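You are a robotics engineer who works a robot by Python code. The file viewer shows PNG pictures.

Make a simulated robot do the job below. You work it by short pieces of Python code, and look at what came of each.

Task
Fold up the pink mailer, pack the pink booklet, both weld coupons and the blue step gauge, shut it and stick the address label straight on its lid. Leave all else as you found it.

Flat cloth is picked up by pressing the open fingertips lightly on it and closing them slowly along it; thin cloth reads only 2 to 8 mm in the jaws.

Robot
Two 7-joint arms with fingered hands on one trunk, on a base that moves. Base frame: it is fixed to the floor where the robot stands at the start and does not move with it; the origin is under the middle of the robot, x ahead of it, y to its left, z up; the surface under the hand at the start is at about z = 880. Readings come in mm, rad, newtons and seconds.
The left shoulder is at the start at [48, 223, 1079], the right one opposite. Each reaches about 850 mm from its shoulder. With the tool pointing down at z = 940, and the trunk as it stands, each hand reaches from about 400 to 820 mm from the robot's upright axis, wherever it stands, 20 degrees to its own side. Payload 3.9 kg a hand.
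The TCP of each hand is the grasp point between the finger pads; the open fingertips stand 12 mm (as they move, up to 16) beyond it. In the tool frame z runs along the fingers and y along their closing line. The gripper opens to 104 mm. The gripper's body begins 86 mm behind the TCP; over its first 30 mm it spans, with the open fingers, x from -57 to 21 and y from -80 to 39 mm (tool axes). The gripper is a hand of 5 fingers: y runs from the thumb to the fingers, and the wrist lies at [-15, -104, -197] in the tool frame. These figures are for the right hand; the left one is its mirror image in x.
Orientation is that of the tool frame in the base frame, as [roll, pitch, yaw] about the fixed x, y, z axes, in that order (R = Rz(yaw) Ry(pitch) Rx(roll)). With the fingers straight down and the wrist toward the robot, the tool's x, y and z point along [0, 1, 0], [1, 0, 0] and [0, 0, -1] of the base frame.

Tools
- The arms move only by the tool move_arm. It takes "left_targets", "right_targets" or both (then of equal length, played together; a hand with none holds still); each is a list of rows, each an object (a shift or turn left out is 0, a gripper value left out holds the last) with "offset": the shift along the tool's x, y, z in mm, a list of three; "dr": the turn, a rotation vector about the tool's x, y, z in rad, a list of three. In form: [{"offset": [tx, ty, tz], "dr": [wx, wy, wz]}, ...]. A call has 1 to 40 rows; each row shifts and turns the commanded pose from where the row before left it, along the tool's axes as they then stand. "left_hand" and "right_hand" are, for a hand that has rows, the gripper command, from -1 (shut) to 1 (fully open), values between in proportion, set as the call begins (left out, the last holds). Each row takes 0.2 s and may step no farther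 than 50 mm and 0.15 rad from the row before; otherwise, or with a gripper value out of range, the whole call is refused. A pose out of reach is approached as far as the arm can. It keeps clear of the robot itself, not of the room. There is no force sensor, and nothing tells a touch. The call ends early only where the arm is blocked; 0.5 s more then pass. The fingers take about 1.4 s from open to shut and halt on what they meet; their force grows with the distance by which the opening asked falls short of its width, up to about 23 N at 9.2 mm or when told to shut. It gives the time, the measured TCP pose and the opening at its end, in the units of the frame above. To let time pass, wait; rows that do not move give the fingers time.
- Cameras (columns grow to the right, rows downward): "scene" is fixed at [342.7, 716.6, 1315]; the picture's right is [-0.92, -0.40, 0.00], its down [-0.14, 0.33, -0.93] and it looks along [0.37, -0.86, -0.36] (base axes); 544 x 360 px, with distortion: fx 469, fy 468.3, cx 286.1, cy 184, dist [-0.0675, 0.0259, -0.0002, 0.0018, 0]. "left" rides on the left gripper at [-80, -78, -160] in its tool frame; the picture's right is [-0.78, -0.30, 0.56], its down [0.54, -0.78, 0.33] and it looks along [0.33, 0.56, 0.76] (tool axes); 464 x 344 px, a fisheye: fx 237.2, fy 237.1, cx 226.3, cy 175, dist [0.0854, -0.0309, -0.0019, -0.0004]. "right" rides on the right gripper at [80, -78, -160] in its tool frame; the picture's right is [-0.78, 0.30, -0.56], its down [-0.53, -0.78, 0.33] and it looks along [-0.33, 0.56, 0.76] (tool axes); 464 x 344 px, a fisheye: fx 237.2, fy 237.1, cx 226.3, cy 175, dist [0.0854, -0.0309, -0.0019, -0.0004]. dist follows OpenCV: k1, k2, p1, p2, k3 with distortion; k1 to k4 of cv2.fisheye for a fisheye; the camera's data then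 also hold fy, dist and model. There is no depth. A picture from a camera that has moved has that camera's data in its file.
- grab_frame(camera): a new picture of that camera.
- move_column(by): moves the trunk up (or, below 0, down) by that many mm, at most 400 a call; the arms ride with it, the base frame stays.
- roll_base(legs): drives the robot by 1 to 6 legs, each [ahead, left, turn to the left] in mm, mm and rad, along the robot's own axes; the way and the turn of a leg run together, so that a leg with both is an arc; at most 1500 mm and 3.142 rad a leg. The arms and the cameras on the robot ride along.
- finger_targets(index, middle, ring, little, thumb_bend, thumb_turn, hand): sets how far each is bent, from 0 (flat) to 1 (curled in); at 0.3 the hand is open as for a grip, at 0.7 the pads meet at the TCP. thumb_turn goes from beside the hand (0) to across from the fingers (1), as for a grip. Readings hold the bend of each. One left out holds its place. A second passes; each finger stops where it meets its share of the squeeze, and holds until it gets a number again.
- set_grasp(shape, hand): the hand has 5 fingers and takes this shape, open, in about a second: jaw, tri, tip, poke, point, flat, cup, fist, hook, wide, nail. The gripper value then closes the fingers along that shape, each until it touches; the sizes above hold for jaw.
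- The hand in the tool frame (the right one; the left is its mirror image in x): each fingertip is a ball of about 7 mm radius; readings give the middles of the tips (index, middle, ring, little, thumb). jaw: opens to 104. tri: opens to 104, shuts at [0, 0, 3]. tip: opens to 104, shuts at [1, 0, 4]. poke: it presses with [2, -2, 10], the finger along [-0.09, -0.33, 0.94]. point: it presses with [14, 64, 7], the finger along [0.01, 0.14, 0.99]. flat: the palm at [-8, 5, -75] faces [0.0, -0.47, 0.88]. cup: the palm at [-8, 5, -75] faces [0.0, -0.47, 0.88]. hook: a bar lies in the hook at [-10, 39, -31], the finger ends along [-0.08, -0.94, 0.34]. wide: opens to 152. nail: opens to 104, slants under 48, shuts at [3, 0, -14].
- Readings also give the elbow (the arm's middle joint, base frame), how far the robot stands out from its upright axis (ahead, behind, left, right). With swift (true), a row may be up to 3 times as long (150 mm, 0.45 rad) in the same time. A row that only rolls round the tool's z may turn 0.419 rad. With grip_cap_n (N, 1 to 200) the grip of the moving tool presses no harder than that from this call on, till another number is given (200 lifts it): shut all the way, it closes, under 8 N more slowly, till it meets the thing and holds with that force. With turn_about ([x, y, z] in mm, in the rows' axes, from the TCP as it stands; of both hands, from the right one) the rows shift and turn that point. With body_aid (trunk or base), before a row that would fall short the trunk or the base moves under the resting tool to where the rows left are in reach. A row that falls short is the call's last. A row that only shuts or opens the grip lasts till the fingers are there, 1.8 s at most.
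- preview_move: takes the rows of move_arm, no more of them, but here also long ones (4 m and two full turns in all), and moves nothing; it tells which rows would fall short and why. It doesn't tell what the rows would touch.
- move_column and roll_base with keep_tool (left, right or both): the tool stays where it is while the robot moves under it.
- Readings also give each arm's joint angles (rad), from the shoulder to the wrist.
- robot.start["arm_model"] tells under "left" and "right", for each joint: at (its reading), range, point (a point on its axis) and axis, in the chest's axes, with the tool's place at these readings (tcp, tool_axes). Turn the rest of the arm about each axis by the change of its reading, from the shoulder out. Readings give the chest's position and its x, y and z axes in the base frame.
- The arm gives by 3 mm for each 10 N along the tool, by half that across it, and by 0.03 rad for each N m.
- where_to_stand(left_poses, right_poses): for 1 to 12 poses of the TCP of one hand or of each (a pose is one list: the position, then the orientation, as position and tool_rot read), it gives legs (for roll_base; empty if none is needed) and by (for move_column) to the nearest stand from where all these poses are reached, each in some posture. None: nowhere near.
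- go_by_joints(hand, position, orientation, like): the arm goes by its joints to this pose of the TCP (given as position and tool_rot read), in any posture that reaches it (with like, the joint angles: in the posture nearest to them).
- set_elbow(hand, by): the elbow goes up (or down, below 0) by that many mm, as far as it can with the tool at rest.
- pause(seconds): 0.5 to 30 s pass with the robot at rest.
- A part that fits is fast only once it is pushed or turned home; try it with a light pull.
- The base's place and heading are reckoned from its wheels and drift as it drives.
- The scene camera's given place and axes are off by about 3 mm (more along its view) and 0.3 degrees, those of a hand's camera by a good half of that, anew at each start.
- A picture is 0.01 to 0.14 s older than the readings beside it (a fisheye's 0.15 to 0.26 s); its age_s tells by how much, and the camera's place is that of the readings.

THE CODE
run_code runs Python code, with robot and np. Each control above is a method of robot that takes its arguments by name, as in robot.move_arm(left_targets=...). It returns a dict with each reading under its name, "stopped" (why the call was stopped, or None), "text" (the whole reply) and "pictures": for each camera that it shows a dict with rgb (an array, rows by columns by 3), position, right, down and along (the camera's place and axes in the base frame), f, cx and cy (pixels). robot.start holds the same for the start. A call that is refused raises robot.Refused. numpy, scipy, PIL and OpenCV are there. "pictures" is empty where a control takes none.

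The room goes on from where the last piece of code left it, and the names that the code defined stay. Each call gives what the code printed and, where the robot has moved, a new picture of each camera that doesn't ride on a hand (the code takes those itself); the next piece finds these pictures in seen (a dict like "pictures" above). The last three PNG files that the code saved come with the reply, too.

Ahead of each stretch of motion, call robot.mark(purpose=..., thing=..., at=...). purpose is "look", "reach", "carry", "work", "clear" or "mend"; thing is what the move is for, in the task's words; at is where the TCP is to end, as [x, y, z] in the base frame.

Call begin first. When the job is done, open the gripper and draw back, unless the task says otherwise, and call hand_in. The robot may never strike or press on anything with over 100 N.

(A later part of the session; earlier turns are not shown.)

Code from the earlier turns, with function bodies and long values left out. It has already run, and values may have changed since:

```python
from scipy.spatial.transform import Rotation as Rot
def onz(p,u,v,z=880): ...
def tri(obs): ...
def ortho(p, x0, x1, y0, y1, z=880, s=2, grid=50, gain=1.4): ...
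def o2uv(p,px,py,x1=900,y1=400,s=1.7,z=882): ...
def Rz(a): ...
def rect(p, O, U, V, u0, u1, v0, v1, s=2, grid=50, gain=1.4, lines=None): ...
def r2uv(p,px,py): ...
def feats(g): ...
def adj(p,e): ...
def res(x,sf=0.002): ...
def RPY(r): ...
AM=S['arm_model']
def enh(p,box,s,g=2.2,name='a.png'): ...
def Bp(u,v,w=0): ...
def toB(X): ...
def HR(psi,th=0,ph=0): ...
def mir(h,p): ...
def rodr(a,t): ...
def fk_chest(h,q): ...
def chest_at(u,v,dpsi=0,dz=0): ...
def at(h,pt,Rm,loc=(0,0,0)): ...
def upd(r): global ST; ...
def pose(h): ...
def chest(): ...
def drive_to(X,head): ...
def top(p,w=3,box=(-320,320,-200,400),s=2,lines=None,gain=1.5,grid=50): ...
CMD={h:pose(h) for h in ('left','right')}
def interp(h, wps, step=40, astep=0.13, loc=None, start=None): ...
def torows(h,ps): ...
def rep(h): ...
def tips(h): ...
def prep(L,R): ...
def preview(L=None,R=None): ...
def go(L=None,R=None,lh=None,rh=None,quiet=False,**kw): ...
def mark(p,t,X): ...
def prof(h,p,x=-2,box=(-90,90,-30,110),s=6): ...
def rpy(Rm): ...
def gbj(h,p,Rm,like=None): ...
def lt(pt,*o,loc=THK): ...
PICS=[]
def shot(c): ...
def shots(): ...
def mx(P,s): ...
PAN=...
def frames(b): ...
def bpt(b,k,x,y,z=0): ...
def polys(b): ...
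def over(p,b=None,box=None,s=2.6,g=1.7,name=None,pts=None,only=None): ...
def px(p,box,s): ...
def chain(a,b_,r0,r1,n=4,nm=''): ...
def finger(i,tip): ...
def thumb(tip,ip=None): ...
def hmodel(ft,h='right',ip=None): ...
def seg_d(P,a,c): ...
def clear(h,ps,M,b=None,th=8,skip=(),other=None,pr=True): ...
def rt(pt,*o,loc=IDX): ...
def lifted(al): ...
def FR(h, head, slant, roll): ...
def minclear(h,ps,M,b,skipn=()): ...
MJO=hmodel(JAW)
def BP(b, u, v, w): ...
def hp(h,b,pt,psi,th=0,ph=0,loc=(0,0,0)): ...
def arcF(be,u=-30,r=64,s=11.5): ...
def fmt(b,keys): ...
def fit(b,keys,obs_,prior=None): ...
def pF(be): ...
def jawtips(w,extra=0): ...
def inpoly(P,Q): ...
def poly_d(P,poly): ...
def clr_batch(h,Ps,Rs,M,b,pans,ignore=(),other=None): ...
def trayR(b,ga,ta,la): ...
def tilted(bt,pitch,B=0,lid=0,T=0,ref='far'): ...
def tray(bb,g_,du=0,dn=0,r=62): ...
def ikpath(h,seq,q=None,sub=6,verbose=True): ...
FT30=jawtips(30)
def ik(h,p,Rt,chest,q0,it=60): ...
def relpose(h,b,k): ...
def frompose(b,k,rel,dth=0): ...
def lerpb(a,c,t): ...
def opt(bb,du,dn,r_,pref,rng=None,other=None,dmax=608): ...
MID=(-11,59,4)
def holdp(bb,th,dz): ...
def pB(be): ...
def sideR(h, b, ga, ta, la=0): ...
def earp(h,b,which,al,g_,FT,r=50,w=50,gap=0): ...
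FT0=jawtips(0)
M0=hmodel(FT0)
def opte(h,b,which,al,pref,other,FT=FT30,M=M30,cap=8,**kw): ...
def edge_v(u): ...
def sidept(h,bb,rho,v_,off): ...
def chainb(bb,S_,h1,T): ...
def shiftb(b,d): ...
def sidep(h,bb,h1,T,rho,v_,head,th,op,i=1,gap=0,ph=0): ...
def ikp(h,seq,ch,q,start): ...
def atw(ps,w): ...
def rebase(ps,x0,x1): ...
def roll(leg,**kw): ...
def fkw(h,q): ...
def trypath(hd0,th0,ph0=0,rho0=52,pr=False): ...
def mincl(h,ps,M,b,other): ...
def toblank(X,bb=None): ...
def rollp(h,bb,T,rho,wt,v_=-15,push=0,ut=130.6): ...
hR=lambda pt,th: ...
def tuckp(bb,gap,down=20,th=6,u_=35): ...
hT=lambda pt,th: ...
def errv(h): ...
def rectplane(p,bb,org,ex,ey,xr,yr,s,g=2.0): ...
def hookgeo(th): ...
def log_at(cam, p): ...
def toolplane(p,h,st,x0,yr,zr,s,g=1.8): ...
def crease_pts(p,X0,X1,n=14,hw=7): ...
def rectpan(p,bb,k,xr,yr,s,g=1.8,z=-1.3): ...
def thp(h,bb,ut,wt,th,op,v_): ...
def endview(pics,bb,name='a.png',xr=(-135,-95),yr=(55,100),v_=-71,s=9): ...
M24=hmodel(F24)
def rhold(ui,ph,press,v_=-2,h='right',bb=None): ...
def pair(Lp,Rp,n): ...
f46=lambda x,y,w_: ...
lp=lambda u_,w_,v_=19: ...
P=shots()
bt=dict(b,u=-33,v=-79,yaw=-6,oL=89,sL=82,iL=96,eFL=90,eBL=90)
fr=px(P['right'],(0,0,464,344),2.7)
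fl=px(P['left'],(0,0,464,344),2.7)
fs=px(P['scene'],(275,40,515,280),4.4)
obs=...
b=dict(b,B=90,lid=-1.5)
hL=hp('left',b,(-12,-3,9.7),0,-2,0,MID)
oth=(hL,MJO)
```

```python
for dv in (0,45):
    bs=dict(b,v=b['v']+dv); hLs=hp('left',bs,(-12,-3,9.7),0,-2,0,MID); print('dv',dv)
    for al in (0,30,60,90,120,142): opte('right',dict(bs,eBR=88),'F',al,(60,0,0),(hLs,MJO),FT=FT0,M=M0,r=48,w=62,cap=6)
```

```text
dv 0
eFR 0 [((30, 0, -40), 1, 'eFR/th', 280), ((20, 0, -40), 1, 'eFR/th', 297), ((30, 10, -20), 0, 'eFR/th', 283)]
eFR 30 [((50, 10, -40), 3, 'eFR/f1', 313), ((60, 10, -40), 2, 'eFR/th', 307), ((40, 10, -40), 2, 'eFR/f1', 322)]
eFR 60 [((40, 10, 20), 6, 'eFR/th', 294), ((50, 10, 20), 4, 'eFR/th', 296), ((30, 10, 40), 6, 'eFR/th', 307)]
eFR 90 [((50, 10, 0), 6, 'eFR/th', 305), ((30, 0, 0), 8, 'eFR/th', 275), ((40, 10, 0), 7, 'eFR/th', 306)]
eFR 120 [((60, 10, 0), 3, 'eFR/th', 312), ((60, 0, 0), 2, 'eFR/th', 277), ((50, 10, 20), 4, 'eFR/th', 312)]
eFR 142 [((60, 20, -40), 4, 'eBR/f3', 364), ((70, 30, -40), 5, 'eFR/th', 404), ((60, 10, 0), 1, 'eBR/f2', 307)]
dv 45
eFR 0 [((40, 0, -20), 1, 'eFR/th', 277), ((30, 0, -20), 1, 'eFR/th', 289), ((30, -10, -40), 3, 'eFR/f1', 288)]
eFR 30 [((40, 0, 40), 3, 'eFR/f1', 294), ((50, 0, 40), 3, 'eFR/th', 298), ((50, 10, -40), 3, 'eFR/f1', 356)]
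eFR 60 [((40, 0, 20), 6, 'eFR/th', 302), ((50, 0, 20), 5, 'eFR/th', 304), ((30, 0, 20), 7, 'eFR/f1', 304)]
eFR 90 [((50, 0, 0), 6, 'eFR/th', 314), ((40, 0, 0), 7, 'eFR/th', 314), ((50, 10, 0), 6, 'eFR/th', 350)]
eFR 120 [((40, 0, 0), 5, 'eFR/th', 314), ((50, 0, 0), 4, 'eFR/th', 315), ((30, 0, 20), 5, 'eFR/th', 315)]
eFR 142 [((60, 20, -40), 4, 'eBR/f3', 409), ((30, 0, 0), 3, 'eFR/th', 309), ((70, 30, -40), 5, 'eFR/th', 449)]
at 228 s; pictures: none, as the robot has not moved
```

```python
def panclr(h,ps,M,bb,k):
    nm,S_=M; X=ps[0]+(S_[:,:3]*([-1,1,1] if h=='left' else 1))@ps[1].T; Rm,t=frames(bb)[k]; P_=(X-t)@Rm
    d=np.hypot(poly_d(P_,PAN[k][2]),P_[:,2]+1.3)-S_[:,3]-1.3; i=d.argmin(); return d[i],nm[i],P_[i]
def pushsim(h,path,M,bb,k,other=None,th=7,a0=None,rest=None):
    a=bb[k] if a0 is None else a0; pk=a
    sh=chest()[0]+chest()[1]@np.array(AM[h]['point'][1])
    for ps in path:
        lo=max(bb[k],pk*2/3)
        while a>lo and panclr(h,ps,M,dict(bb,**{k:a-1}),k)[0]>0: a-=1
        n=0
        while panclr(h,ps,M,dict(bb,**{k:a}),k)[0]<0 and n<120: a+=1; n+=1
        pk=max(pk,a); d,nm,Pp=panclr(h,ps,M,dict(bb,**{k:a}),k)
        print(toblank(toB(ps[0]))[0].round(),k,round(a),nm,'d %.0f'%d,Pp[:2].round(),'wr',round(np.linalg.norm(ps[0]+ps[1]@mir(h,[-15,-104,-197])-sh)),[c for c in clear(h,ps,M,dict(bb,**{k:a}),th,other=other) if not c.startswith(k+'/')])
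def sp(pt,g_,h='right',bb=None): bb=bb or b; return (Bp(*BP(bb,*pt)),sideR(h,bb,*g_))
def earB(al,g_,r=58,w=32,gap=0): return earp('right',b,'B',al,g_,FT0,r=r,w=w,gap=gap)
PB=[sp((228,45,50),(52,-10,0)),sp((226,100,40),(50,-15,0)),earB(0,(50,-15,0),r=62,gap=8),earB(20,(52,-10,0),r=62),earB(45,(55,-5,0),r=60),earB(70,(58,0,0)),earB(95,(60,0,0)),earB(120,(62,0,5)),earB(143,(62,0,15)),earB(125,(62,0,5),w=42,r=60),earB(100,(60,3,0),w=62,r=60),earB(85,(58,6,0),w=80,r=62,gap=6)]
pushsim('right',interp('right',PB[1:],start=PB[0],step=22),M0,b,'eBR',oth)
print()
gF=(52,12,0)
PF=[sp((175,-20,100),gF),sp((215,-75,88),(48,14,0)),sp((210,-122,66),(45,16,0)),sp((172,-112,64),(45,16,0)),sp((172,-80,64),(47,14,0)),sp((163,-52,64),gF),sp((142,-30,64),gF),sp((116,-21,66),gF),sp((92,-22,66),(55,12,0)),sp((78,-27,66),(55,12,0)),sp((110,-24,70),gF),sp((140,-32,85),gF)]
pushsim('right',interp('right',PF,start=PB[-1],step=22),M0,dict(b,eBR=88),'eFR',oth)
```

```text
[227.  63.  47.] eBR 0 t0 d 22 [221. 125.] wr 328 []
[227.  82.  43.] eBR 0 t0 d 22 [221. 121.] wr 342 []
[226. 100.  40.] eBR 0 tt d 24 [223. 112.] wr 356 []
[206.  94.  35.] eBR 0 tt d 3 [203. 107.] wr 348 []
[186.  89.  30.] eBR 16 th d 0 [201. 125.] wr 342 ['table/t3 6', 'table/t2 7']
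[186.  74.  30.] eBR 25 th d 1 [197. 118.] wr 333 ['sR/t2 6', 'iR/t3 6', 'iR/t2 6']
[186.  59.  30.] eBR 33 th d 1 [195. 111.] wr 325 ['sR/t2 5', 'iR/t2 5', 'iR/t3 6']
[180.  47.  31.] eBR 42 tt d 0 [188. 104.] wr 320 ['oR/t2 7', 'sR/t2 6', 'iR/t2 6', 'iR/t3 7']
[174.  36.  31.] eBR 52 tt d 0 [191. 104.] wr 315 ['oR/t2 7', 'sR/t2 7']
[164.  28.  32.] eBR 62 tt d 1 [190. 105.] wr 315 []
[154.  20.  32.] eBR 71 tt d 0 [192. 106.] wr 316 []
[142.  17.  32.] eBR 83 t0 d 0 [175. 108.] wr 313 []
[130.  13.  32.] eBR 96 t0 d 1 [176. 108.] wr 311 []
[117.  14.  33.] eBR 108 t0 d 0 [175. 108.] wr 315 []
[104.  16.  33.] eBR 121 t0 d 1 [176. 108.] wr 320 []
[94. 22. 33.] eBR 137 f0 d 0 [143. 141.] wr 331 []
[83. 28. 34.] eBR 159 f0 d 0 [142. 140.] wr 343 []
[91. 22. 38.] eBR 142 f0 d 0 [144. 146.] wr 332 []
[98. 16. 43.] eBR 126 f0 d 1 [148. 152.] wr 322 []
[111.  14.  53.] eBR 113 t0 d 0 [176. 128.] wr 320 []
[125.  11.  63.] eBR 106 t0 d 6 [177. 138.] wr 320 []
[136.  11.  72.] eBR 106 t0 d 17 [173. 147.] wr 325 []
[147.  12.  81.] eBR 106 t0 d 27 [170. 156.] wr 330 []

[156.   1.  87.] eFR 0 th d 68 [ 161. -167.] wr 328 []
[166.  -9.  94.] eFR 0 tt d 59 [ 165. -165.] wr 325 []
[175. -20. 100.] eFR 0 tt d 51 [ 174. -172.] wr 324 []
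[185. -34.  97.] eFR 0 tt d 39 [ 184. -170.] wr 314 []
[195. -47.  94.] eFR 0 tt d 30 [ 194. -168.] wr 304 []
[205. -61.  91.] eFR 0 tt d 25 [ 204. -166.] wr 294 []
[215. -75.  88.] eFR 0 tt d 25 [ 214. -164.] wr 286 []
[213. -91.  81.] eFR 0 t0 d 16 [ 205. -157.] wr 273 []
[ 212. -106.   73.] eFR 0 t0 d 16 [ 203. -151.] wr 260 []
[ 210. -122.   66.] eFR 0 f0 d 22 [ 212. -155.] wr 248 []
[ 191. -117.   65.] eFR 0 f1 d 8 [ 206. -142.] wr 247 []
[ 172. -112.   64.] eFR 8 f1 d 0 [ 191. -146.] wr 247 []
[172. -96.  64.] eFR 20 f0 d 0 [ 174. -152.] wr 258 []
[172. -80.  64.] eFR 33 f0 d 0 [ 179. -151.] wr 269 []
[167. -66.  64.] eFR 45 f0 d 0 [ 182. -151.] wr 278 []
[163. -52.  64.] eFR 57 f0 d 0 [ 178. -144.] wr 287 []
[152. -41.  64.] eFR 72 t0 d 1 [ 171. -137.] wr 298 []
[142. -30.  64.] eFR 84 t0 d 0 [ 177. -136.] wr 308 []
[129. -25.  65.] eFR 97 t0 d 1 [ 180. -137.] wr 313 []
[116. -21.  66.] eFR 107 t0 d 0 [ 185. -138.] wr 318 ['eBR/f1 2']
[104. -21.  66.] eFR 118 tt d 0 [ 171. -138.] wr 320 ['eBR/f1 -1', 'eBR/f2 2']
[ 92. -22.  66.] eFR 129 tt d 1 [ 175. -138.] wr 322 ['eBR/f2 -8', 'eBR/f1 3']
[ 78. -27.  66.] eFR 142 tt d 1 [ 179. -138.] wr 320 ['eBR/f2 -3', 'eBR/f3 -1']
[ 94. -26.  68.] eFR 129 tt d 0 [ 171. -140.] wr 317 ['eBR/f2 -4', 'eBR/f1 5']
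[110. -24.  70.] eFR 113 tt d 0 [ 167. -142.] wr 316 ['eBR/f1 3']
[125. -28.  78.] eFR 100 t0 d 0 [ 178. -150.] wr 312 []
[140. -32.  85.] eFR 94 t0 d 10 [ 174. -157.] wr 308 []
at 228 s; pictures: none, as the robot has not moved
```

```python
names=['upd','pose','errv','tips','rep','mark','interp','pair','preview','go','roll','drive_to','gbj','ik','ikpath','ikp','fkw','HR','FR','at','hp','atw','shiftb','sideR','sp','earp','earB','opte','pushsim','panclr','sidep','sidept','chainb','rollp','thp','rhold','frames','bpt','jawtips','hmodel','clear','mincl','shot','shots','proj','ray','onz','tri','rect','rectplane','rectpan','endview','top','enh','over','px','fit']
def sig(n):
    f=globals()[n]; c=f.__code__
    a=c.co_varnames[:c.co_argcount]; d=f.__defaults__ or ()
    out=[]
    for i,x in enumerate(a):
        j=i-(len(a)-len(d))
        out.append(x+('='+repr(d[j])[:20] if j>=0 else ''))
    return n+'('+', '.join(out)+')'
for n in names:
    try: print(sig(n))
    except Exception as e: print(n,'ERR',e)
```

```text
upd(r)
pose(h)
errv(h)
tips(h)
rep(h)
mark(p, t, X)
interp(h, wps, step=40, astep=0.13, loc=None, start=None)
pair(Lp, Rp, n)
preview(L=None, R=None)
go(L=None, R=None, lh=None, rh=None, quiet=False)
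roll(leg)
drive_to(X, head)
gbj(h, p, Rm, like=None)
ik(h, p, Rt, chest, q0, it=60)
ikpath(h, seq, q=None, sub=6, verbose=True)
ikp(h, seq, ch, q, start)
fkw(h, q)
HR(psi, th=0, ph=0)
FR(h, head, slant, roll)
at(h, pt, Rm, loc=(0, 0, 0))
hp(h, b, pt, psi, th=0, ph=0, loc=(0, 0, 0))
atw(ps, w)
shiftb(b, d)
sideR(h, b, ga, ta, la=0)
sp(pt, g_, h='right', bb=None)
earp(h, b, which, al, g_, FT, r=50, w=50, gap=0)
earB(al, g_, r=58, w=32, gap=0)
opte(h, b, which, al, pref, other, FT=array([[  6.        , M=(['wrist', 'wrist', , cap=8)
pushsim(h, path, M, bb, k, other=None, th=7, a0=None, rest=None)
panclr(h, ps, M, bb, k)
sidep(h, bb, h1, T, rho, v_, head, th, op, i=1, gap=0, ph=0)
sidept(h, bb, rho, v_, off)
chainb(bb, S_, h1, T)
rollp(h, bb, T, rho, wt, v_=-15, push=0, ut=130.6)
thp(h, bb, ut, wt, th, op, v_)
rhold(ui, ph, press, v_=-2, h='right', bb=None)
frames(b)
bpt(b, k, x, y, z=0)
jawtips(w, extra=0)
hmodel(ft, h='right', ip=None)
clear(h, ps, M, b=None, th=8, skip=(), other=None, pr=True)
mincl(h, ps, M, b, other)
shot(c)
shots()
proj(p, X)
ray(p, u, v)
onz(p, u, v, z=880)
tri(obs)
rect(p, O, U, V, u0, u1, v0, v1, s=2, grid=50, gain=1.4, lines=None)
rectplane(p, bb, org, ex, ey, xr, yr, s, g=2.0)
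rectpan(p, bb, k, xr, yr, s, g=1.8, z=-1.3)
endview(pics, bb, name='a.png', xr=(-135, -95), yr=(55, 100), v_=-71, s=9)
top(p, w=3, box=(-320, 320, -200, 40, s=2, lines=None, gain=1.5, grid=50)
enh(p, box, s, g=2.2, name='a.png')
over(p, b=None, box=None, s=2.6, g=1.7, name=None, pts=None, only=None)
px(p, box, s)
fit(b, keys, obs_, prior=None)
at 228 s; pictures: none, as the robot has not moved
```

```python
P_=shots()
print(type(P_), PICS.keys() if hasattr(PICS,'keys') else type(PICS))
print(len(PB),len(PF))
for p in PB: print('PB',toblank(toB(p[0]))[0].round(), Rot.from_matrix(p[1]).as_euler('xyz').round(2))
for p in PF: print('PF',toblank(toB(p[0]))[0].round(), Rot.from_matrix(p[1]).as_euler('xyz').round(2))
rep('left');rep('right')
```

```text
<class 'dict'> <class 'list'>
12 12
PB [228.  45.  50.] [ 2.97 -0.66  1.19]
PB [226. 100.  40.] [ 2.88 -0.7   1.19]
PB [186.  89.  30.] [ 2.88 -0.7   1.19]
PB [186.  59.  30.] [ 2.97 -0.66  1.19]
PB [174.  36.  31.] [ 3.05 -0.61  1.19]
PB [154.  20.  32.] [ 3.14 -0.56  1.19]
PB [130.  13.  32.] [-3.14 -0.52  1.19]
PB [104.  16.  33.] [-3.1  -0.49  1.09]
PB [83. 28. 34.] [-3.   -0.47  0.89]
PB [98. 16. 43.] [-3.1  -0.49  1.09]
PB [125.  11.  63.] [-3.09 -0.52  1.19]
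PB [147.  12.  81.] [-3.04 -0.56  1.19]
PF [175. -20. 100.] [-2.93 -0.66  1.19]
PF [215. -75.  88.] [-2.9  -0.73  1.19]
PF [ 210. -122.   66.] [-2.86 -0.79  1.19]
PF [ 172. -112.   64.] [-2.86 -0.79  1.19]
PF [172. -80.  64.] [-2.9  -0.75  1.19]
PF [163. -52.  64.] [-2.93 -0.66  1.19]
PF [142. -30.  64.] [-2.93 -0.66  1.19]
PF [116. -21.  66.] [-2.93 -0.66  1.19]
PF [ 92. -22.  66.] [-2.93 -0.61  1.19]
PF [ 78. -27.  66.] [-2.93 -0.61  1.19]
PF [110. -24.  70.] [-2.93 -0.66  1.19]
PF [140. -32.  85.] [-2.93 -0.66  1.19]
left tcp [-167.9  -71.2  102.1] err [ 0.6 -0.3 -0.5] rot err 0.006 w 24.0 q [ 1.31  0.67 -0.65  1.61  1.81 -1.76 -0.75] elb [-416. -248.  120.]
right tcp [-119.1 -137.9   23.3] err [ 0.6  0.6 -1.2] rot err 0.001 w 94.7 q [ 1.84  0.18 -1.7   2.05  0.92 -1.33  2.17] elb [ 264. -177.  246.]
at 230 s; pictures: none, as the robot has not moved
```

```python
over(P_['scene'],b,s=2.4,name='a.png'); over(P_['right'],b,s=2.4,name='b.png'); over(P_['left'],b,s=2.4,name='c.png')
```

```text
at 230 s; pictures: a.png, b.png, c.png
```

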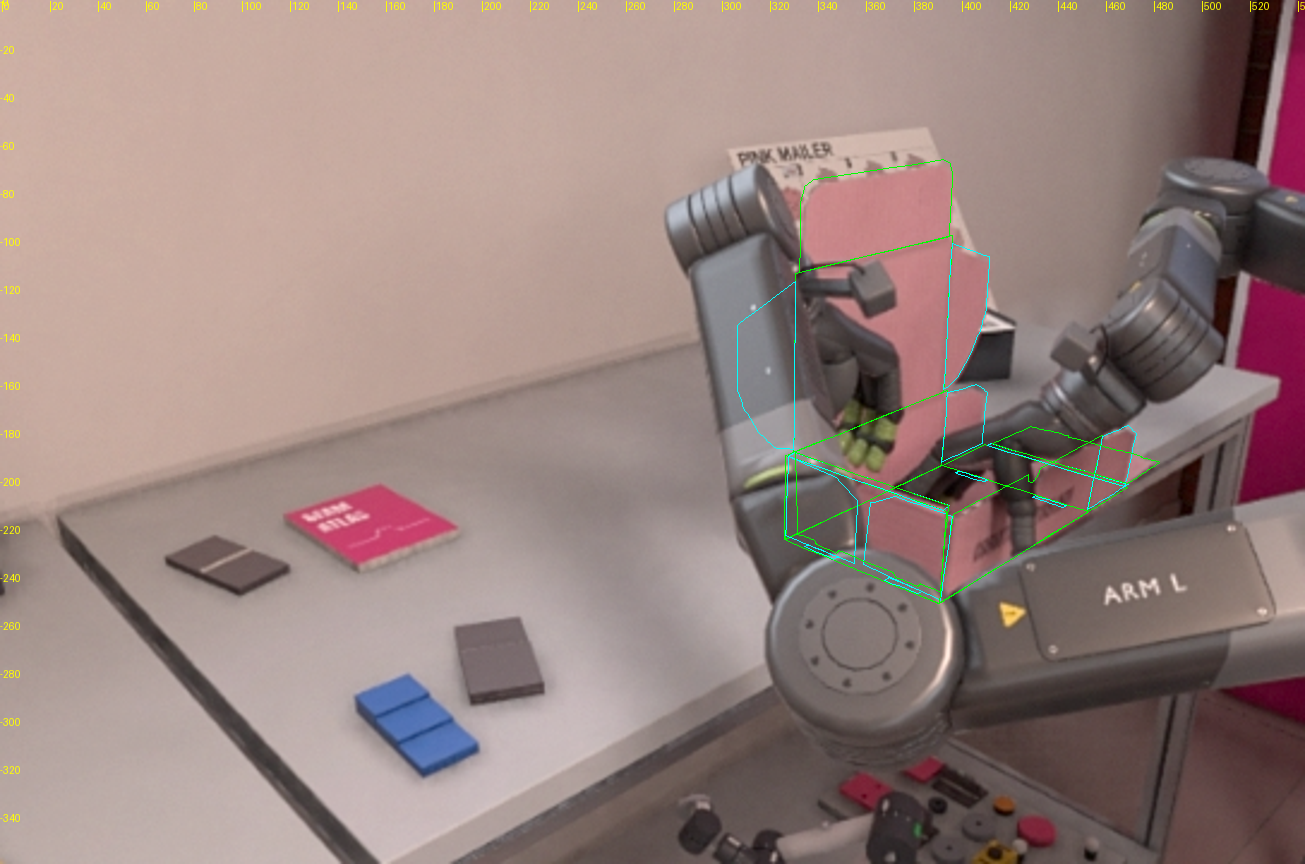

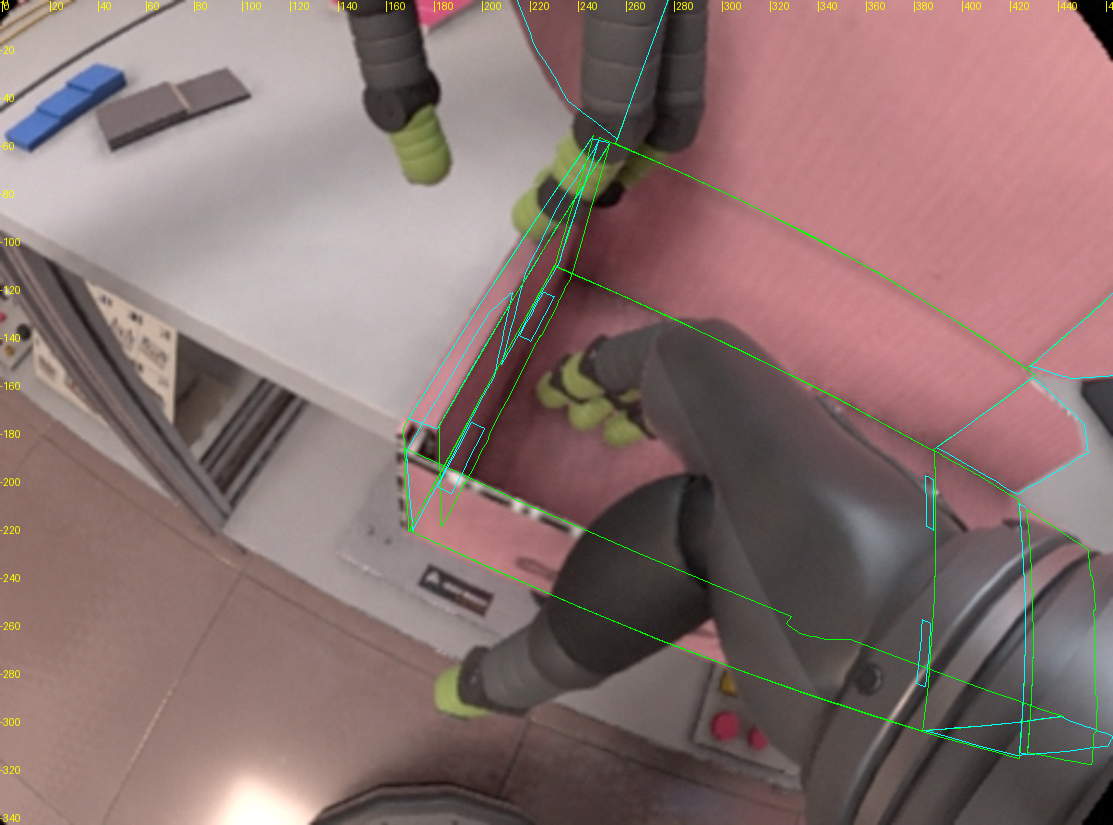

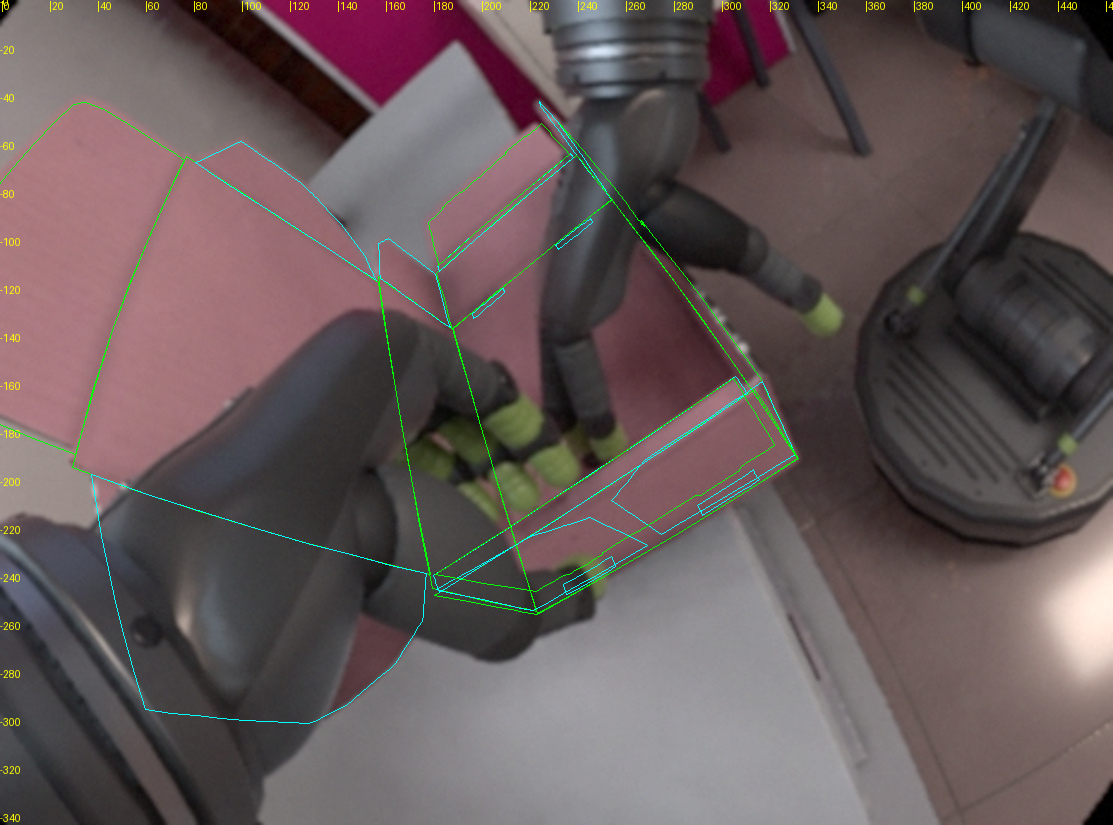

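```python
hL=hp('left',b,(-12,-3,9.7),0,-2,0,MID)
print(toB(hL[0]))
def gang(R_):
    return None
# recover the attitude triples of PB
from scipy.optimize import least_squares
def trip(Rm,h='right'):
    s=least_squares(lambda g:Rot.from_matrix(sideR(h,b,*g).T@Rm).as_rotvec(),[50,10,0]); return s.x.round()
for p in PB: print(trip(p[1]),toblank(toB(p[0]))[0].round())
for p in PF: print(trip(p[1]),toblank(toB(p[0]))[0].round())
oth=(hL,MJO)
pushsim('right',PB,M0,b,'eBR',oth)
pushsim('right',PF,M0,dict(b,eBR=92),'eFR',oth)
```

```text
[ -37.81120018 -141.38831293   15.75663361]
[ 52. -10.  -0.] [228.  45.  50.]
[ 50. -15.  -0.] [226. 100.  40.]
[ 50. -15.  -0.] [186.  89.  30.]
[ 52. -10.  -0.] [186.  59.  30.]
[55. -5. -0.] [174.  36.  31.]
[58.  0. -0.] [154.  20.  32.]
[60.  0. -0.] [130.  13.  32.]
[62. -0.  5.] [104.  16.  33.]
[62. -0. 15.] [83. 28. 34.]
[62. -0.  5.] [98. 16. 43.]
[60.  3. -0.] [125.  11.  63.]
[58.  6. -0.] [147.  12.  81.]
[52. 12.  0.] [175. -20. 100.]
[48. 14. -0.] [215. -75.  88.]
[45. 16.  0.] [ 210. -122.   66.]
[45. 16.  0.] [ 172. -112.   64.]
[47. 14. -0.] [172. -80.  64.]
[52. 12.  0.] [163. -52.  64.]
[52. 12.  0.] [142. -30.  64.]
[52. 12.  0.] [116. -21.  66.]
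[55. 12.  0.] [ 92. -22.  66.]
[55. 12.  0.] [ 78. -27.  66.]
[52. 12.  0.] [110. -24.  70.]
[52. 12.  0.] [140. -32.  85.]
[228.  45.  50.] eBR 0 t0 d 32 [222. 128.] wr 315 []
[226. 100.  40.] eBR 0 tt d 24 [223. 112.] wr 356 []
[186.  89.  30.] eBR 16 th d 0 [201. 125.] wr 342 ['table/t3 6', 'table/t2 7']
[186.  59.  30.] eBR 33 th d 1 [195. 111.] wr 325 ['sR/t2 5', 'iR/t2 5', 'iR/t3 6']
[174.  36.  31.] eBR 52 tt d 0 [191. 104.] wr 315 ['oR/t2 7', 'sR/t2 7']
[154.  20.  32.] eBR 71 tt d 0 [192. 106.] wr 316 []
[130.  13.  32.] eBR 96 t0 d 1 [176. 108.] wr 311 []
[104.  16.  33.] eBR 121 t0 d 1 [176. 108.] wr 320 []
[83. 28. 34.] eBR 159 f0 d 0 [142. 140.] wr 343 []
[98. 16. 43.] eBR 126 f0 d 1 [148. 152.] wr 322 []
[125.  11.  63.] eBR 106 t0 d 6 [177. 138.] wr 320 []
[147.  12.  81.] eBR 106 t0 d 27 [170. 156.] wr 330 []
[175. -20. 100.] eFR 0 tt d 51 [ 174. -172.] wr 324 []
[215. -75.  88.] eFR 0 tt d 25 [ 214. -164.] wr 286 []
[ 210. -122.   66.] eFR 0 f0 d 22 [ 212. -155.] wr 248 []
[ 172. -112.   64.] eFR 8 f1 d 0 [ 191. -146.] wr 247 []
[172. -80.  64.] eFR 33 f0 d 0 [ 179. -151.] wr 269 []
[163. -52.  64.] eFR 57 f0 d 0 [ 178. -144.] wr 287 []
[142. -30.  64.] eFR 84 t0 d 0 [ 177. -136.] wr 308 []
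[116. -21.  66.] eFR 107 t0 d 0 [ 185. -138.] wr 318 ['eBR/f1 6', 'eBR/f0 7']
[ 92. -22.  66.] eFR 129 tt d 1 [ 175. -138.] wr 322 ['eBR/f2 -4', 'eBR/f1 2']
[ 78. -27.  66.] eFR 142 tt d 1 [ 179. -138.] wr 320 ['eBR/f2 -6', 'eBR/f3 2']
[110. -24.  70.] eFR 113 tt d 0 [ 167. -142.] wr 316 ['eBR/f1 5']
[140. -32.  85.] eFR 94 t0 d 10 [ 174. -157.] wr 308 []
at 230 s; pictures: none, as the robot has not moved
```

```python
PB=[sp(*x) for x in [((228,45,52),(52,-10,0)),((226,104,42),(50,-15,0)),((190,106,33),(50,-15,0)),((187,84,32),(51,-13,0)),((186,59,32),(52,-10,0)),((174,36,32),(55,-5,0)),((154,20,32),(58,0,0)),((130,13,32),(60,0,0)),((106,15,33),(60,0,5)),((97,18,33),(60,0,8)),((90,21,33),(60,0,10)),((104,14,43),(60,0,5)),((128,10,63),(60,3,0)),((147,10,81),(58,6,0))]]
pushsim('right',PB,M0,b,'eBR',oth)
print()
for g in [(42,24,0),(40,28,0),(45,24,-10),(45,24,10),(50,28,0)]:
    print(g); pushsim('right',[sp((205,-120,66),g),sp((172,-116,64),g),sp((172,-90,64),g)],M0,dict(b,eBR=92),'eFR',oth)
```

```text
[228.  45.  52.] eBR 0 t0 d 32 [222. 130.] wr 315 []
[226. 104.  42.] eBR 0 tt d 25 [223. 114.] wr 359 []
[190. 106.  33.] eBR 1 th d 0 [198. 120.] wr 358 []
[187.  84.  32.] eBR 18 th d 1 [195. 120.] wr 342 []
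[186.  59.  32.] eBR 33 th d 1 [195. 113.] wr 325 ['sR/t2 7', 'iR/t2 7']
[174.  36.  32.] eBR 52 tt d 0 [191. 105.] wr 315 []
[154.  20.  32.] eBR 72 tt d 1 [192. 106.] wr 315 []
[130.  13.  32.] eBR 95 t0 d 0 [176. 108.] wr 311 []
[106.  15.  33.] eBR 118 t0 d 0 [176. 108.] wr 317 []
[97. 18. 33.] eBR 127 f0 d 0 [169. 116.] wr 324 []
[90. 21. 33.] eBR 139 f0 d 0 [144. 140.] wr 329 []
[104.  14.  43.] eBR 120 t0 d 1 [178. 118.] wr 317 []
[128.  10.  63.] eBR 97 t0 d 0 [179. 138.] wr 319 []
[147.  10.  81.] eBR 92 t0 d 15 [179. 156.] wr 329 []

(42, 24, 0)
[ 205. -120.   66.] eFR 0 f0 d 15 [ 205. -152.] wr 281 []
[ 172. -116.   64.] eFR 13 f1 d 1 [ 194. -146.] wr 275 []
[172. -90.  64.] eFR 30 f0 d 0 [ 182. -153.] wr 300 []
(40, 28, 0)
[ 205. -120.   66.] eFR 0 f0 d 13 [ 204. -151.] wr 297 []
[ 172. -116.   64.] eFR 17 f1 d 1 [ 191. -143.] wr 292 []
[172. -90.  64.] eFR 33 f0 d 0 [ 181. -151.] wr 317 []
(45, 24, -10)
[ 205. -120.   66.] eFR 0 f0 d 16 [ 203. -155.] wr 286 []
[ 172. -116.   64.] eFR 17 f2 d 0 [ 200. -137.] wr 280 []
[172. -90.  64.] eFR 30 f1 d 0 [ 190. -144.] wr 305 []
(45, 24, 10)
[ 205. -120.   66.] eFR 0 f0 d 14 [ 207. -150.] wr 274 []
[ 172. -116.   64.] eFR 10 f0 d 0 [ 178. -151.] wr 271 []
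[172. -90.  64.] eFR 31 f0 d 0 [ 184. -150.] wr 296 []
(50, 28, 0)
[ 205. -120.   66.] eFR 0 f0 d 12 [ 203. -151.] wr 290 []
[ 172. -116.   64.] eFR 16 f0 d 0 [ 177. -157.] wr 287 []
[172. -90.  64.] eFR 35 f0 d 0 [ 179. -151.] wr 313 []
at 230 s; pictures: none, as the robot has not moved
```

```python
PF=[sp(*x) for x in [((175,-20,100),(52,14,0)),((212,-78,88),(47,20,0)),((208,-122,68),(44,24,0)),((174,-124,64),(44,24,0)),((172,-90,64),(46,20,0)),((163,-56,64),(50,14,0)),((142,-36,64),(52,8,0)),((118,-30,65),(52,3,0)),((98,-31,65),(52,0,0)),((85,-35,65),(52,0,0)),((112,-32,70),(52,2,0)),((142,-36,85),(52,6,0))]]
pushsim('right',PF,M0,dict(b,eBR=92),'eFR',oth)
print(toblank(toB(CMD['right'][0])),toblank(toB(CMD['left'][0])))
```

```text
[175. -20. 100.] eFR 0 tt d 51 [ 174. -172.] wr 332 []
[212. -78.  88.] eFR 0 t1 d 22 [ 216. -152.] wr 306 []
[ 208. -122.   68.] eFR 0 f0 d 18 [ 208. -154.] wr 278 []
[ 174. -124.   64.] eFR 2 f1 d 0 [ 195. -147.] wr 267 []
[172. -90.  64.] eFR 27 f0 d 0 [ 174. -150.] wr 283 []
[163. -56.  64.] eFR 55 f0 d 1 [ 175. -144.] wr 291 []
[142. -36.  64.] eFR 84 t0 d 1 [ 172. -137.] wr 287 []
[118. -30.  65.] eFR 107 tt d 0 [ 160. -137.] wr 277 []
[ 98. -31.  65.] eFR 131 tt d 1 [ 165. -136.] wr 269 []
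[ 85. -35.  65.] eFR 145 tt d 1 [ 169. -137.] wr 268 ['eBR/f2 5']
[112. -32.  70.] eFR 116 tt d 0 [ 159. -142.] wr 272 []
[142. -36.  85.] eFR 96 t0 d 13 [ 170. -158.] wr 282 []
[[-82.91767152 -65.28767665  24.46798096]] [[-136.79073844   -1.75116563  102.5836119 ]]
at 230 s; pictures: none, as the robot has not moved
```

```python
r1=(Bp(*BP(b,-60,-64,45)),CMD['right'][1]); r2=(Bp(*BP(b,70,-62,112)),HR(b['yaw']+8,-2,20))
l1=(CMD['left'][0]+np.array([0,0,10]),CMD['left'][1])
R1=interp('right',[r1,r2]); L1=interp('left',[l1])
for ps in R1: print(toblank(toB(ps[0]))[0].round(),clear('right',ps,MJO,b,10,other=(CMD['left'],M24)))
r3=sp((170,-25,125),(56,0,20)); r4=sp((228,35,80),(52,-8,5)); r5=PB[0]; r6=PB[1]
l2=hp('left',b,(-95,-30,122),-55,0,0); l3=hp('left',b,(-40,-60,110),-8,-2,0); l4=atw(hL,70); l5=atw(hL,22); l6=atw(hL,7.5)
sv=dict(CMD); CMD['right']=r2; CMD['left']=l1
L2,R2=pair([l2,l3,l4,l5,l6],[r3,r4,r5,r6,r6],[6,6,2,2,2])
CMD.update(sv)
for i,(l,r) in enumerate(zip(L2,R2)):
    Mr=MJO if i<2 else (hmodel(jawtips(60)) if i<5 else M0)
    print(i,toblank(toB(l[0]))[0].round(),clear('left',l,MJO,b,10),toblank(toB(r[0]))[0].round(),clear('right',r,Mr,b,12,other=(l,MJO)))
ikpath('left',[('l1',l1),('l2',l2),('l3',l3),('l6',l6)]); ikpath('right',[('r2',r2),('r3',r3),('r4',r4),('r6',r6)]+[('pb%d'%i,PB[i]) for i in (2,5,8,10,13)]+[('pf%d'%i,PF[i]) for i in (0,2,3,5,7,9,11)])
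preview(L1+[l1]*(len(R1)-len(L1))+L2,R1+R2)
```

```text
[-60. -64.  45.] []
[-27. -63.  62.] []
[  5. -63.  78.] []
[ 37. -62.  95.] []
[ 70. -62. 112.] []
0 [-130.   -6.  114.] [] [ 87. -56. 114.] []
1 [-123.  -11.  116.] [] [103. -50. 116.] []
2 [-116.  -16.  117.] [] [120. -44. 118.] []
3 [-109.  -21.  119.] [] [137. -37. 121.] []
4 [-102.  -25.  120.] [] [153. -31. 123.] []
5 [-95. -30. 122.] [] [170. -25. 125.] []
6 [-86. -35. 120.] [] [180. -15. 118.] []
7 [-77. -40. 118.] [] [189.  -5. 110.] []
8 [-67. -45. 116.] [] [199.   5. 102.] []
9 [-58. -50. 114.] [] [209.  15.  95.] []
10 [-49. -55. 112.] [] [218.  25.  88.] []
11 [-40. -60. 110.] [] [228.  35.  80.] []
12 [-20. -61.  90.] [] [228.  40.  66.] []
13 [ -1. -62.  70.] [] [228.  45.  52.] []
14 [ -1. -62.  46.] [] [227.  75.  47.] []
15 [ -1. -62.  22.] ['base/t1 6', 'base/t0 7', 'F/th 8', 'table/t1 9', 'table/t0 10'] [226. 104.  42.] []
16 [ -1. -62.  15.] ['base/t1 -1', 'base/t0 -0', 'F/th 4', 'table/t1 1', 'table/t0 2'] [226. 104.  42.] []
17 [ -1. -62.   8.] ['base/t1 -8', 'base/t0 -7', 'F/th 1', 'table/t1 -6', 'table/t0 -5'] [226. 104.  42.] []
l1 err 0 0 [ 1.5   0.79 -0.95  1.6   1.97 -1.59 -0.8 ] elb [-447. -258.  168.] wr [-281.  -44.  304.]
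l2 err 0 0 [ 1.7   0.91 -1.18  2.    1.69 -1.28  0.09] elb [-473. -282.  212.] wr [-227. -142.  319.]
l3 err 0 0 [ 2.05  0.67 -1.55  2.24  1.34 -1.47  1.38] elb [-415. -246.  298.] wr [-112. -228.  311.]
l6 err 0 0 [ 1.88  0.47 -1.74  2.25  1.04 -1.5   1.75] elb [-358. -201.  255.] wr [ -60. -237.  208.]
r2 err 0 0 [ 1.9   0.72 -1.43  2.31  1.25 -1.35  1.7 ] elb [ 423. -247.  261.] wr [ 122. -239.  295.]
r3 err 0 0 [ 1.83  1.07 -1.34  2.33  1.32 -1.35  1.91] elb [ 498. -328.  233.] wr [ 220. -228.  301.]
r4 err 0 0 [ 1.41  1.31 -1.21  2.25  1.05 -0.88  1.54] elb [ 532. -399.  184.] wr [ 303. -203.  219.]
r6 err 0 0 [ 1.17  1.18 -1.11  2.06  0.76 -0.7   1.55] elb [ 516. -372.  142.] wr [ 306. -154.  157.]
pb2 err 0 0 [ 1.1   1.05 -1.05  2.06  0.65 -0.8   1.59] elb [ 497. -348.  116.] wr [ 270. -150.  148.]
pb5 err 0 0 [ 1.13  1.09 -1.01  2.23  0.87 -0.99  1.48] elb [ 503. -354.  125.] wr [ 254. -188.  177.]
pb8 err 0 0 [ 1.3   0.82 -1.13  2.22  0.86 -1.32  1.65] elb [ 448. -278.  123.] wr [ 170. -186.  201.]
pb10 err 0 0 [ 1.38  0.75 -1.21  2.17  0.87 -1.38  1.77] elb [ 430. -258.  134.] wr [ 147. -179.  205.]
pb13 err 0 0 [ 1.46  1.01 -1.14  2.18  1.24 -1.16  1.41] elb [ 488. -314.  171.] wr [ 231. -174.  249.]
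pf0 err 0 0 [ 1.44  1.16 -1.07  2.16  1.56 -1.09  1.21] elb [ 513. -355.  178.] wr [ 282. -178.  261.]
pf2 err 0 0 [ 1.15  1.51 -0.98  2.36  1.91 -0.85  0.89] elb [ 546. -463.  196.] wr [ 335. -246.  212.]
pf3 err 0 0 [ 1.14  1.39 -0.96  2.4   1.74 -0.87  1.09] elb [ 539. -430.  175.] wr [ 301. -245.  208.]
pf5 err 0 0 [ 1.22  1.2  -0.97  2.31  1.42 -1.01  1.31] elb [ 520. -376.  154.] wr [ 272. -214.  220.]
pf7 err 0 0 [ 1.27  1.   -1.05  2.37  1.01 -1.14  1.63] elb [ 487. -322.  136.] wr [ 212. -223.  215.]
pf9 err 0 0 [ 1.28  0.87 -1.09  2.4   0.85 -1.25  1.77] elb [ 460. -291.  125.] wr [ 175. -236.  211.]
pf11 err 0 0 [ 1.34  1.1  -1.03  2.35  1.21 -1.1   1.52] elb [ 504. -343.  158.] wr [ 239. -221.  239.]
23 rows: every row is in reach
left fingertips at the last pose, as now bent (base frame): [[464.0, -187.0, 883.0], [471.0, -172.0, 883.0], [477.0, -157.0, 887.0], [486.0, -144.0, 899.0], [431.0, -167.0, 886.0]]
right fingertips at the last pose, as now bent (base frame): [[570.0, -473.0, 934.0], [566.0, -485.0, 922.0], [560.0, -498.0, 915.0], [545.0, -518.0, 918.0], [470.0, -418.0, 908.0]]
at 232 s; pictures: scene
```

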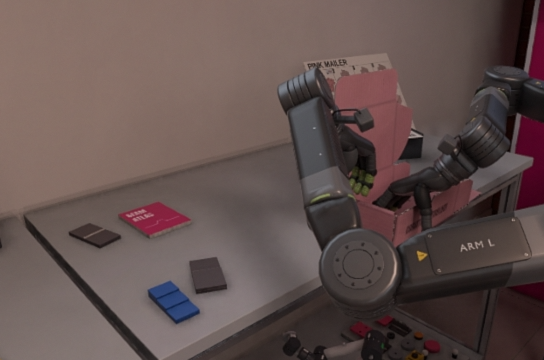

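```python
mark('reach','pink mailer: right back ear (left hand holds the floor)',r6[0])
r=go(L1,R1,quiet=True)
if not r['stopped']:
    r=go(L2,R2,lh=1,rh=-1)
P_=shots()
print(tips('left').round(),tips('right').round())
over(P_['scene'],b,box=(270,40,544,300),s=4,name='a.png'); over(P_['right'],b,s=2.4,name='b.png'); over(P_['left'],b,s=2.4,name='c.png')
```

```text
left tcp [ -37.1 -144.5   15.4] err [ 0.7 -3.1  7.9] rot err 0.027 w 97.9 q [ 1.63  0.49 -1.47  2.27  0.93 -1.73  1.62] elb [-358. -197.  185.]
right tcp [200.8   4.8  41.7] err [-0.6 -1.4 -0.3] rot err 0.006 w 0.0 q [ 1.63  1.21 -1.65  2.07  0.66 -0.59  1.78] elb [ 520. -364.  194.]
[[ -28.  -90.   11.]
 [ -43.  -85.   10.]
 [ -59.  -83.   15.]
 [ -76.  -84.   35.]
 [ -42. -205.   15.]] [[195.  10.  45.]
 [208.   7.  33.]
 [222.   7.  24.]
 [242.   5.  24.]
 [201.   5.  40.]]
at 240 s; pictures: scene, a.png, b.png, c.png
```

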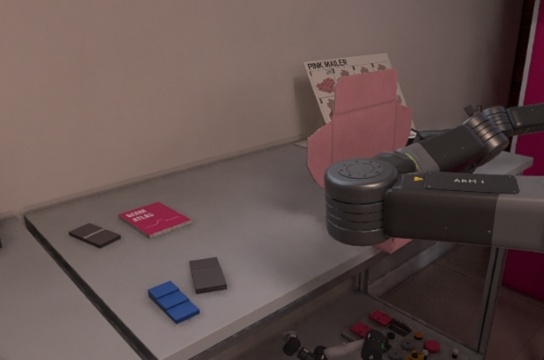

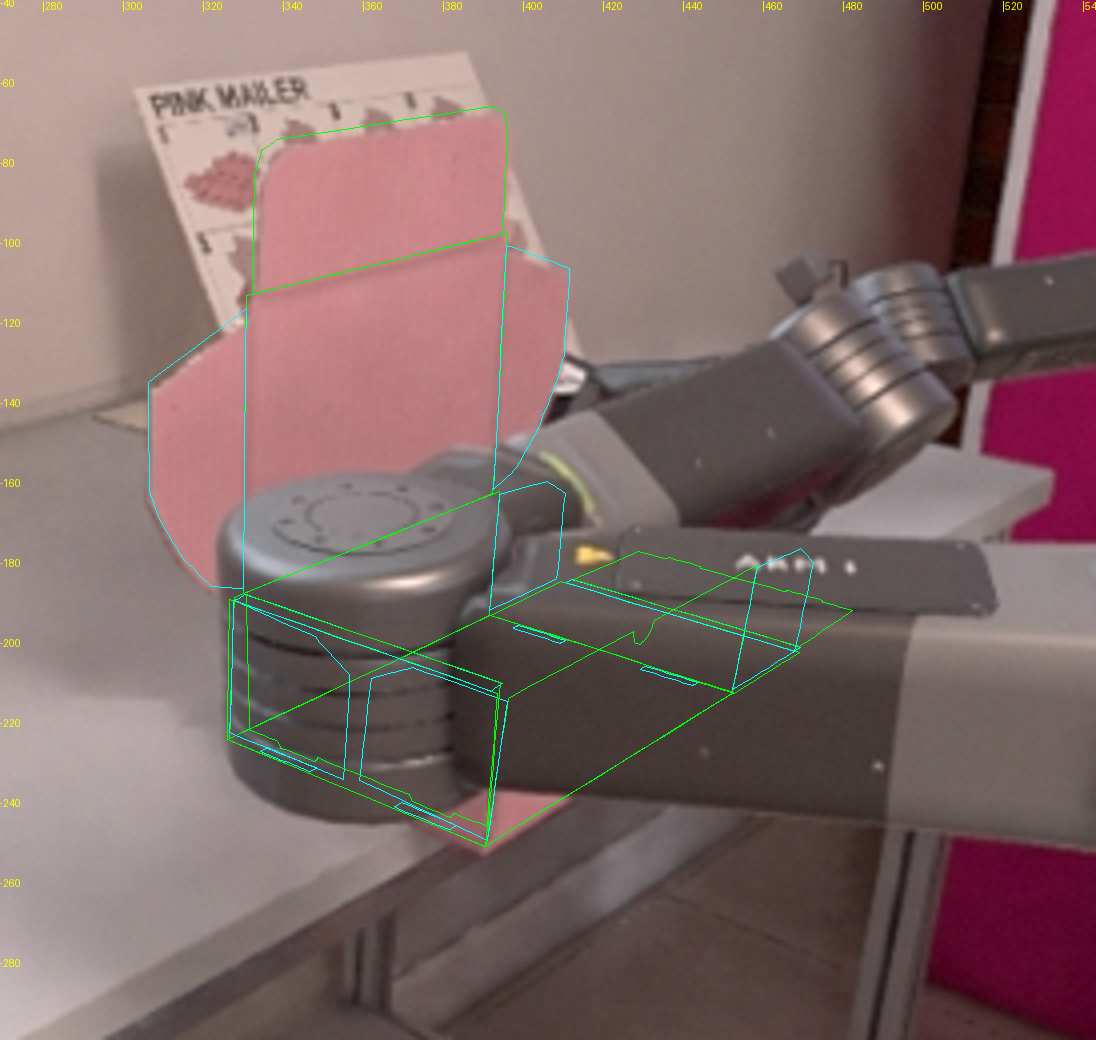

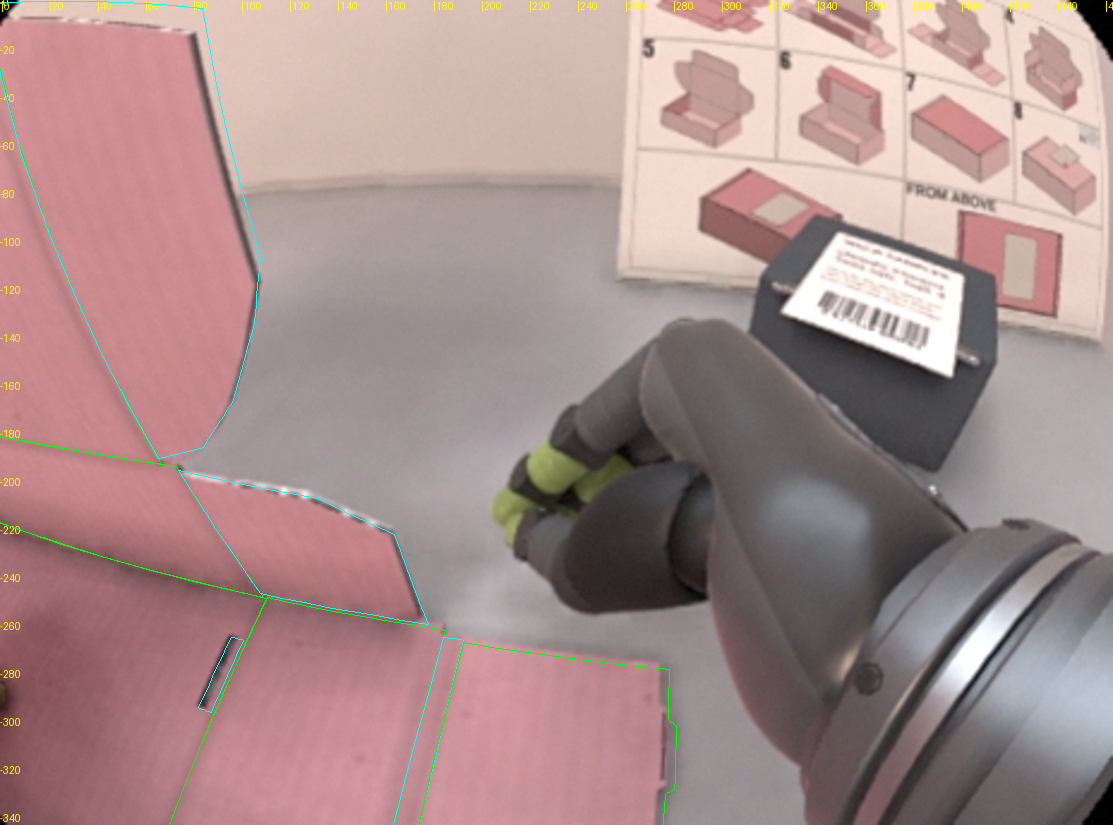

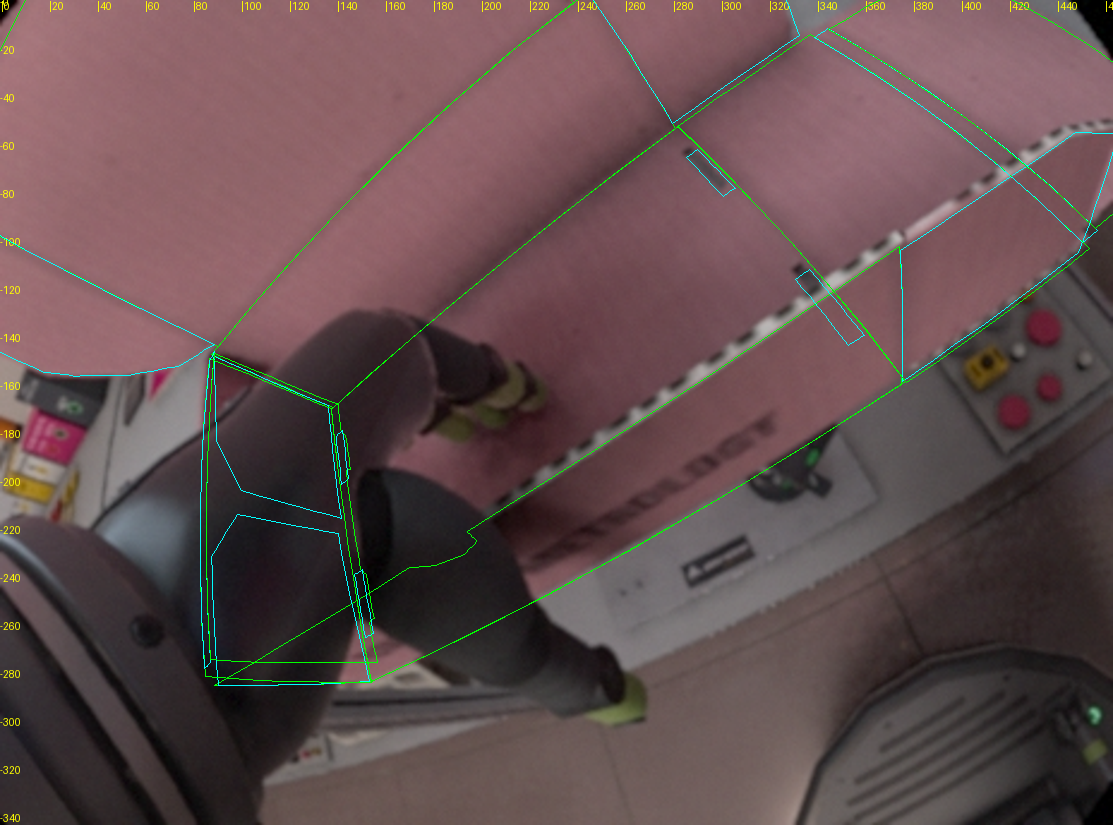

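```python
mark('work','pink mailer: fold right back ear',PB[10][0])
r=go(None,interp('right',PB[2:9],step=22))
rep('left')
P_=shots()
b1=dict(b,eBR=118)
over(P_['right'],b1,s=2.4,name='b.png'); over(P_['left'],b1,s=2.4,name='c.png')
```

```text
right tcp [ 76.5 -74.2  33.5] err [ 1.6 -1.1  0.5] rot err 0.008 w 0.0 q [ 1.76  0.87 -1.66  2.22  0.92 -1.08  1.88] elb [ 460. -275.  216.]
left tcp [ -37.4 -144.7   15.4] err [ 0.5 -3.3  7.9] rot err 0.024 w 97.9 q [ 1.63  0.48 -1.46  2.27  0.94 -1.73  1.62] elb [-357. -200.  185.]
at 244 s; pictures: scene, b.png, c.png
```

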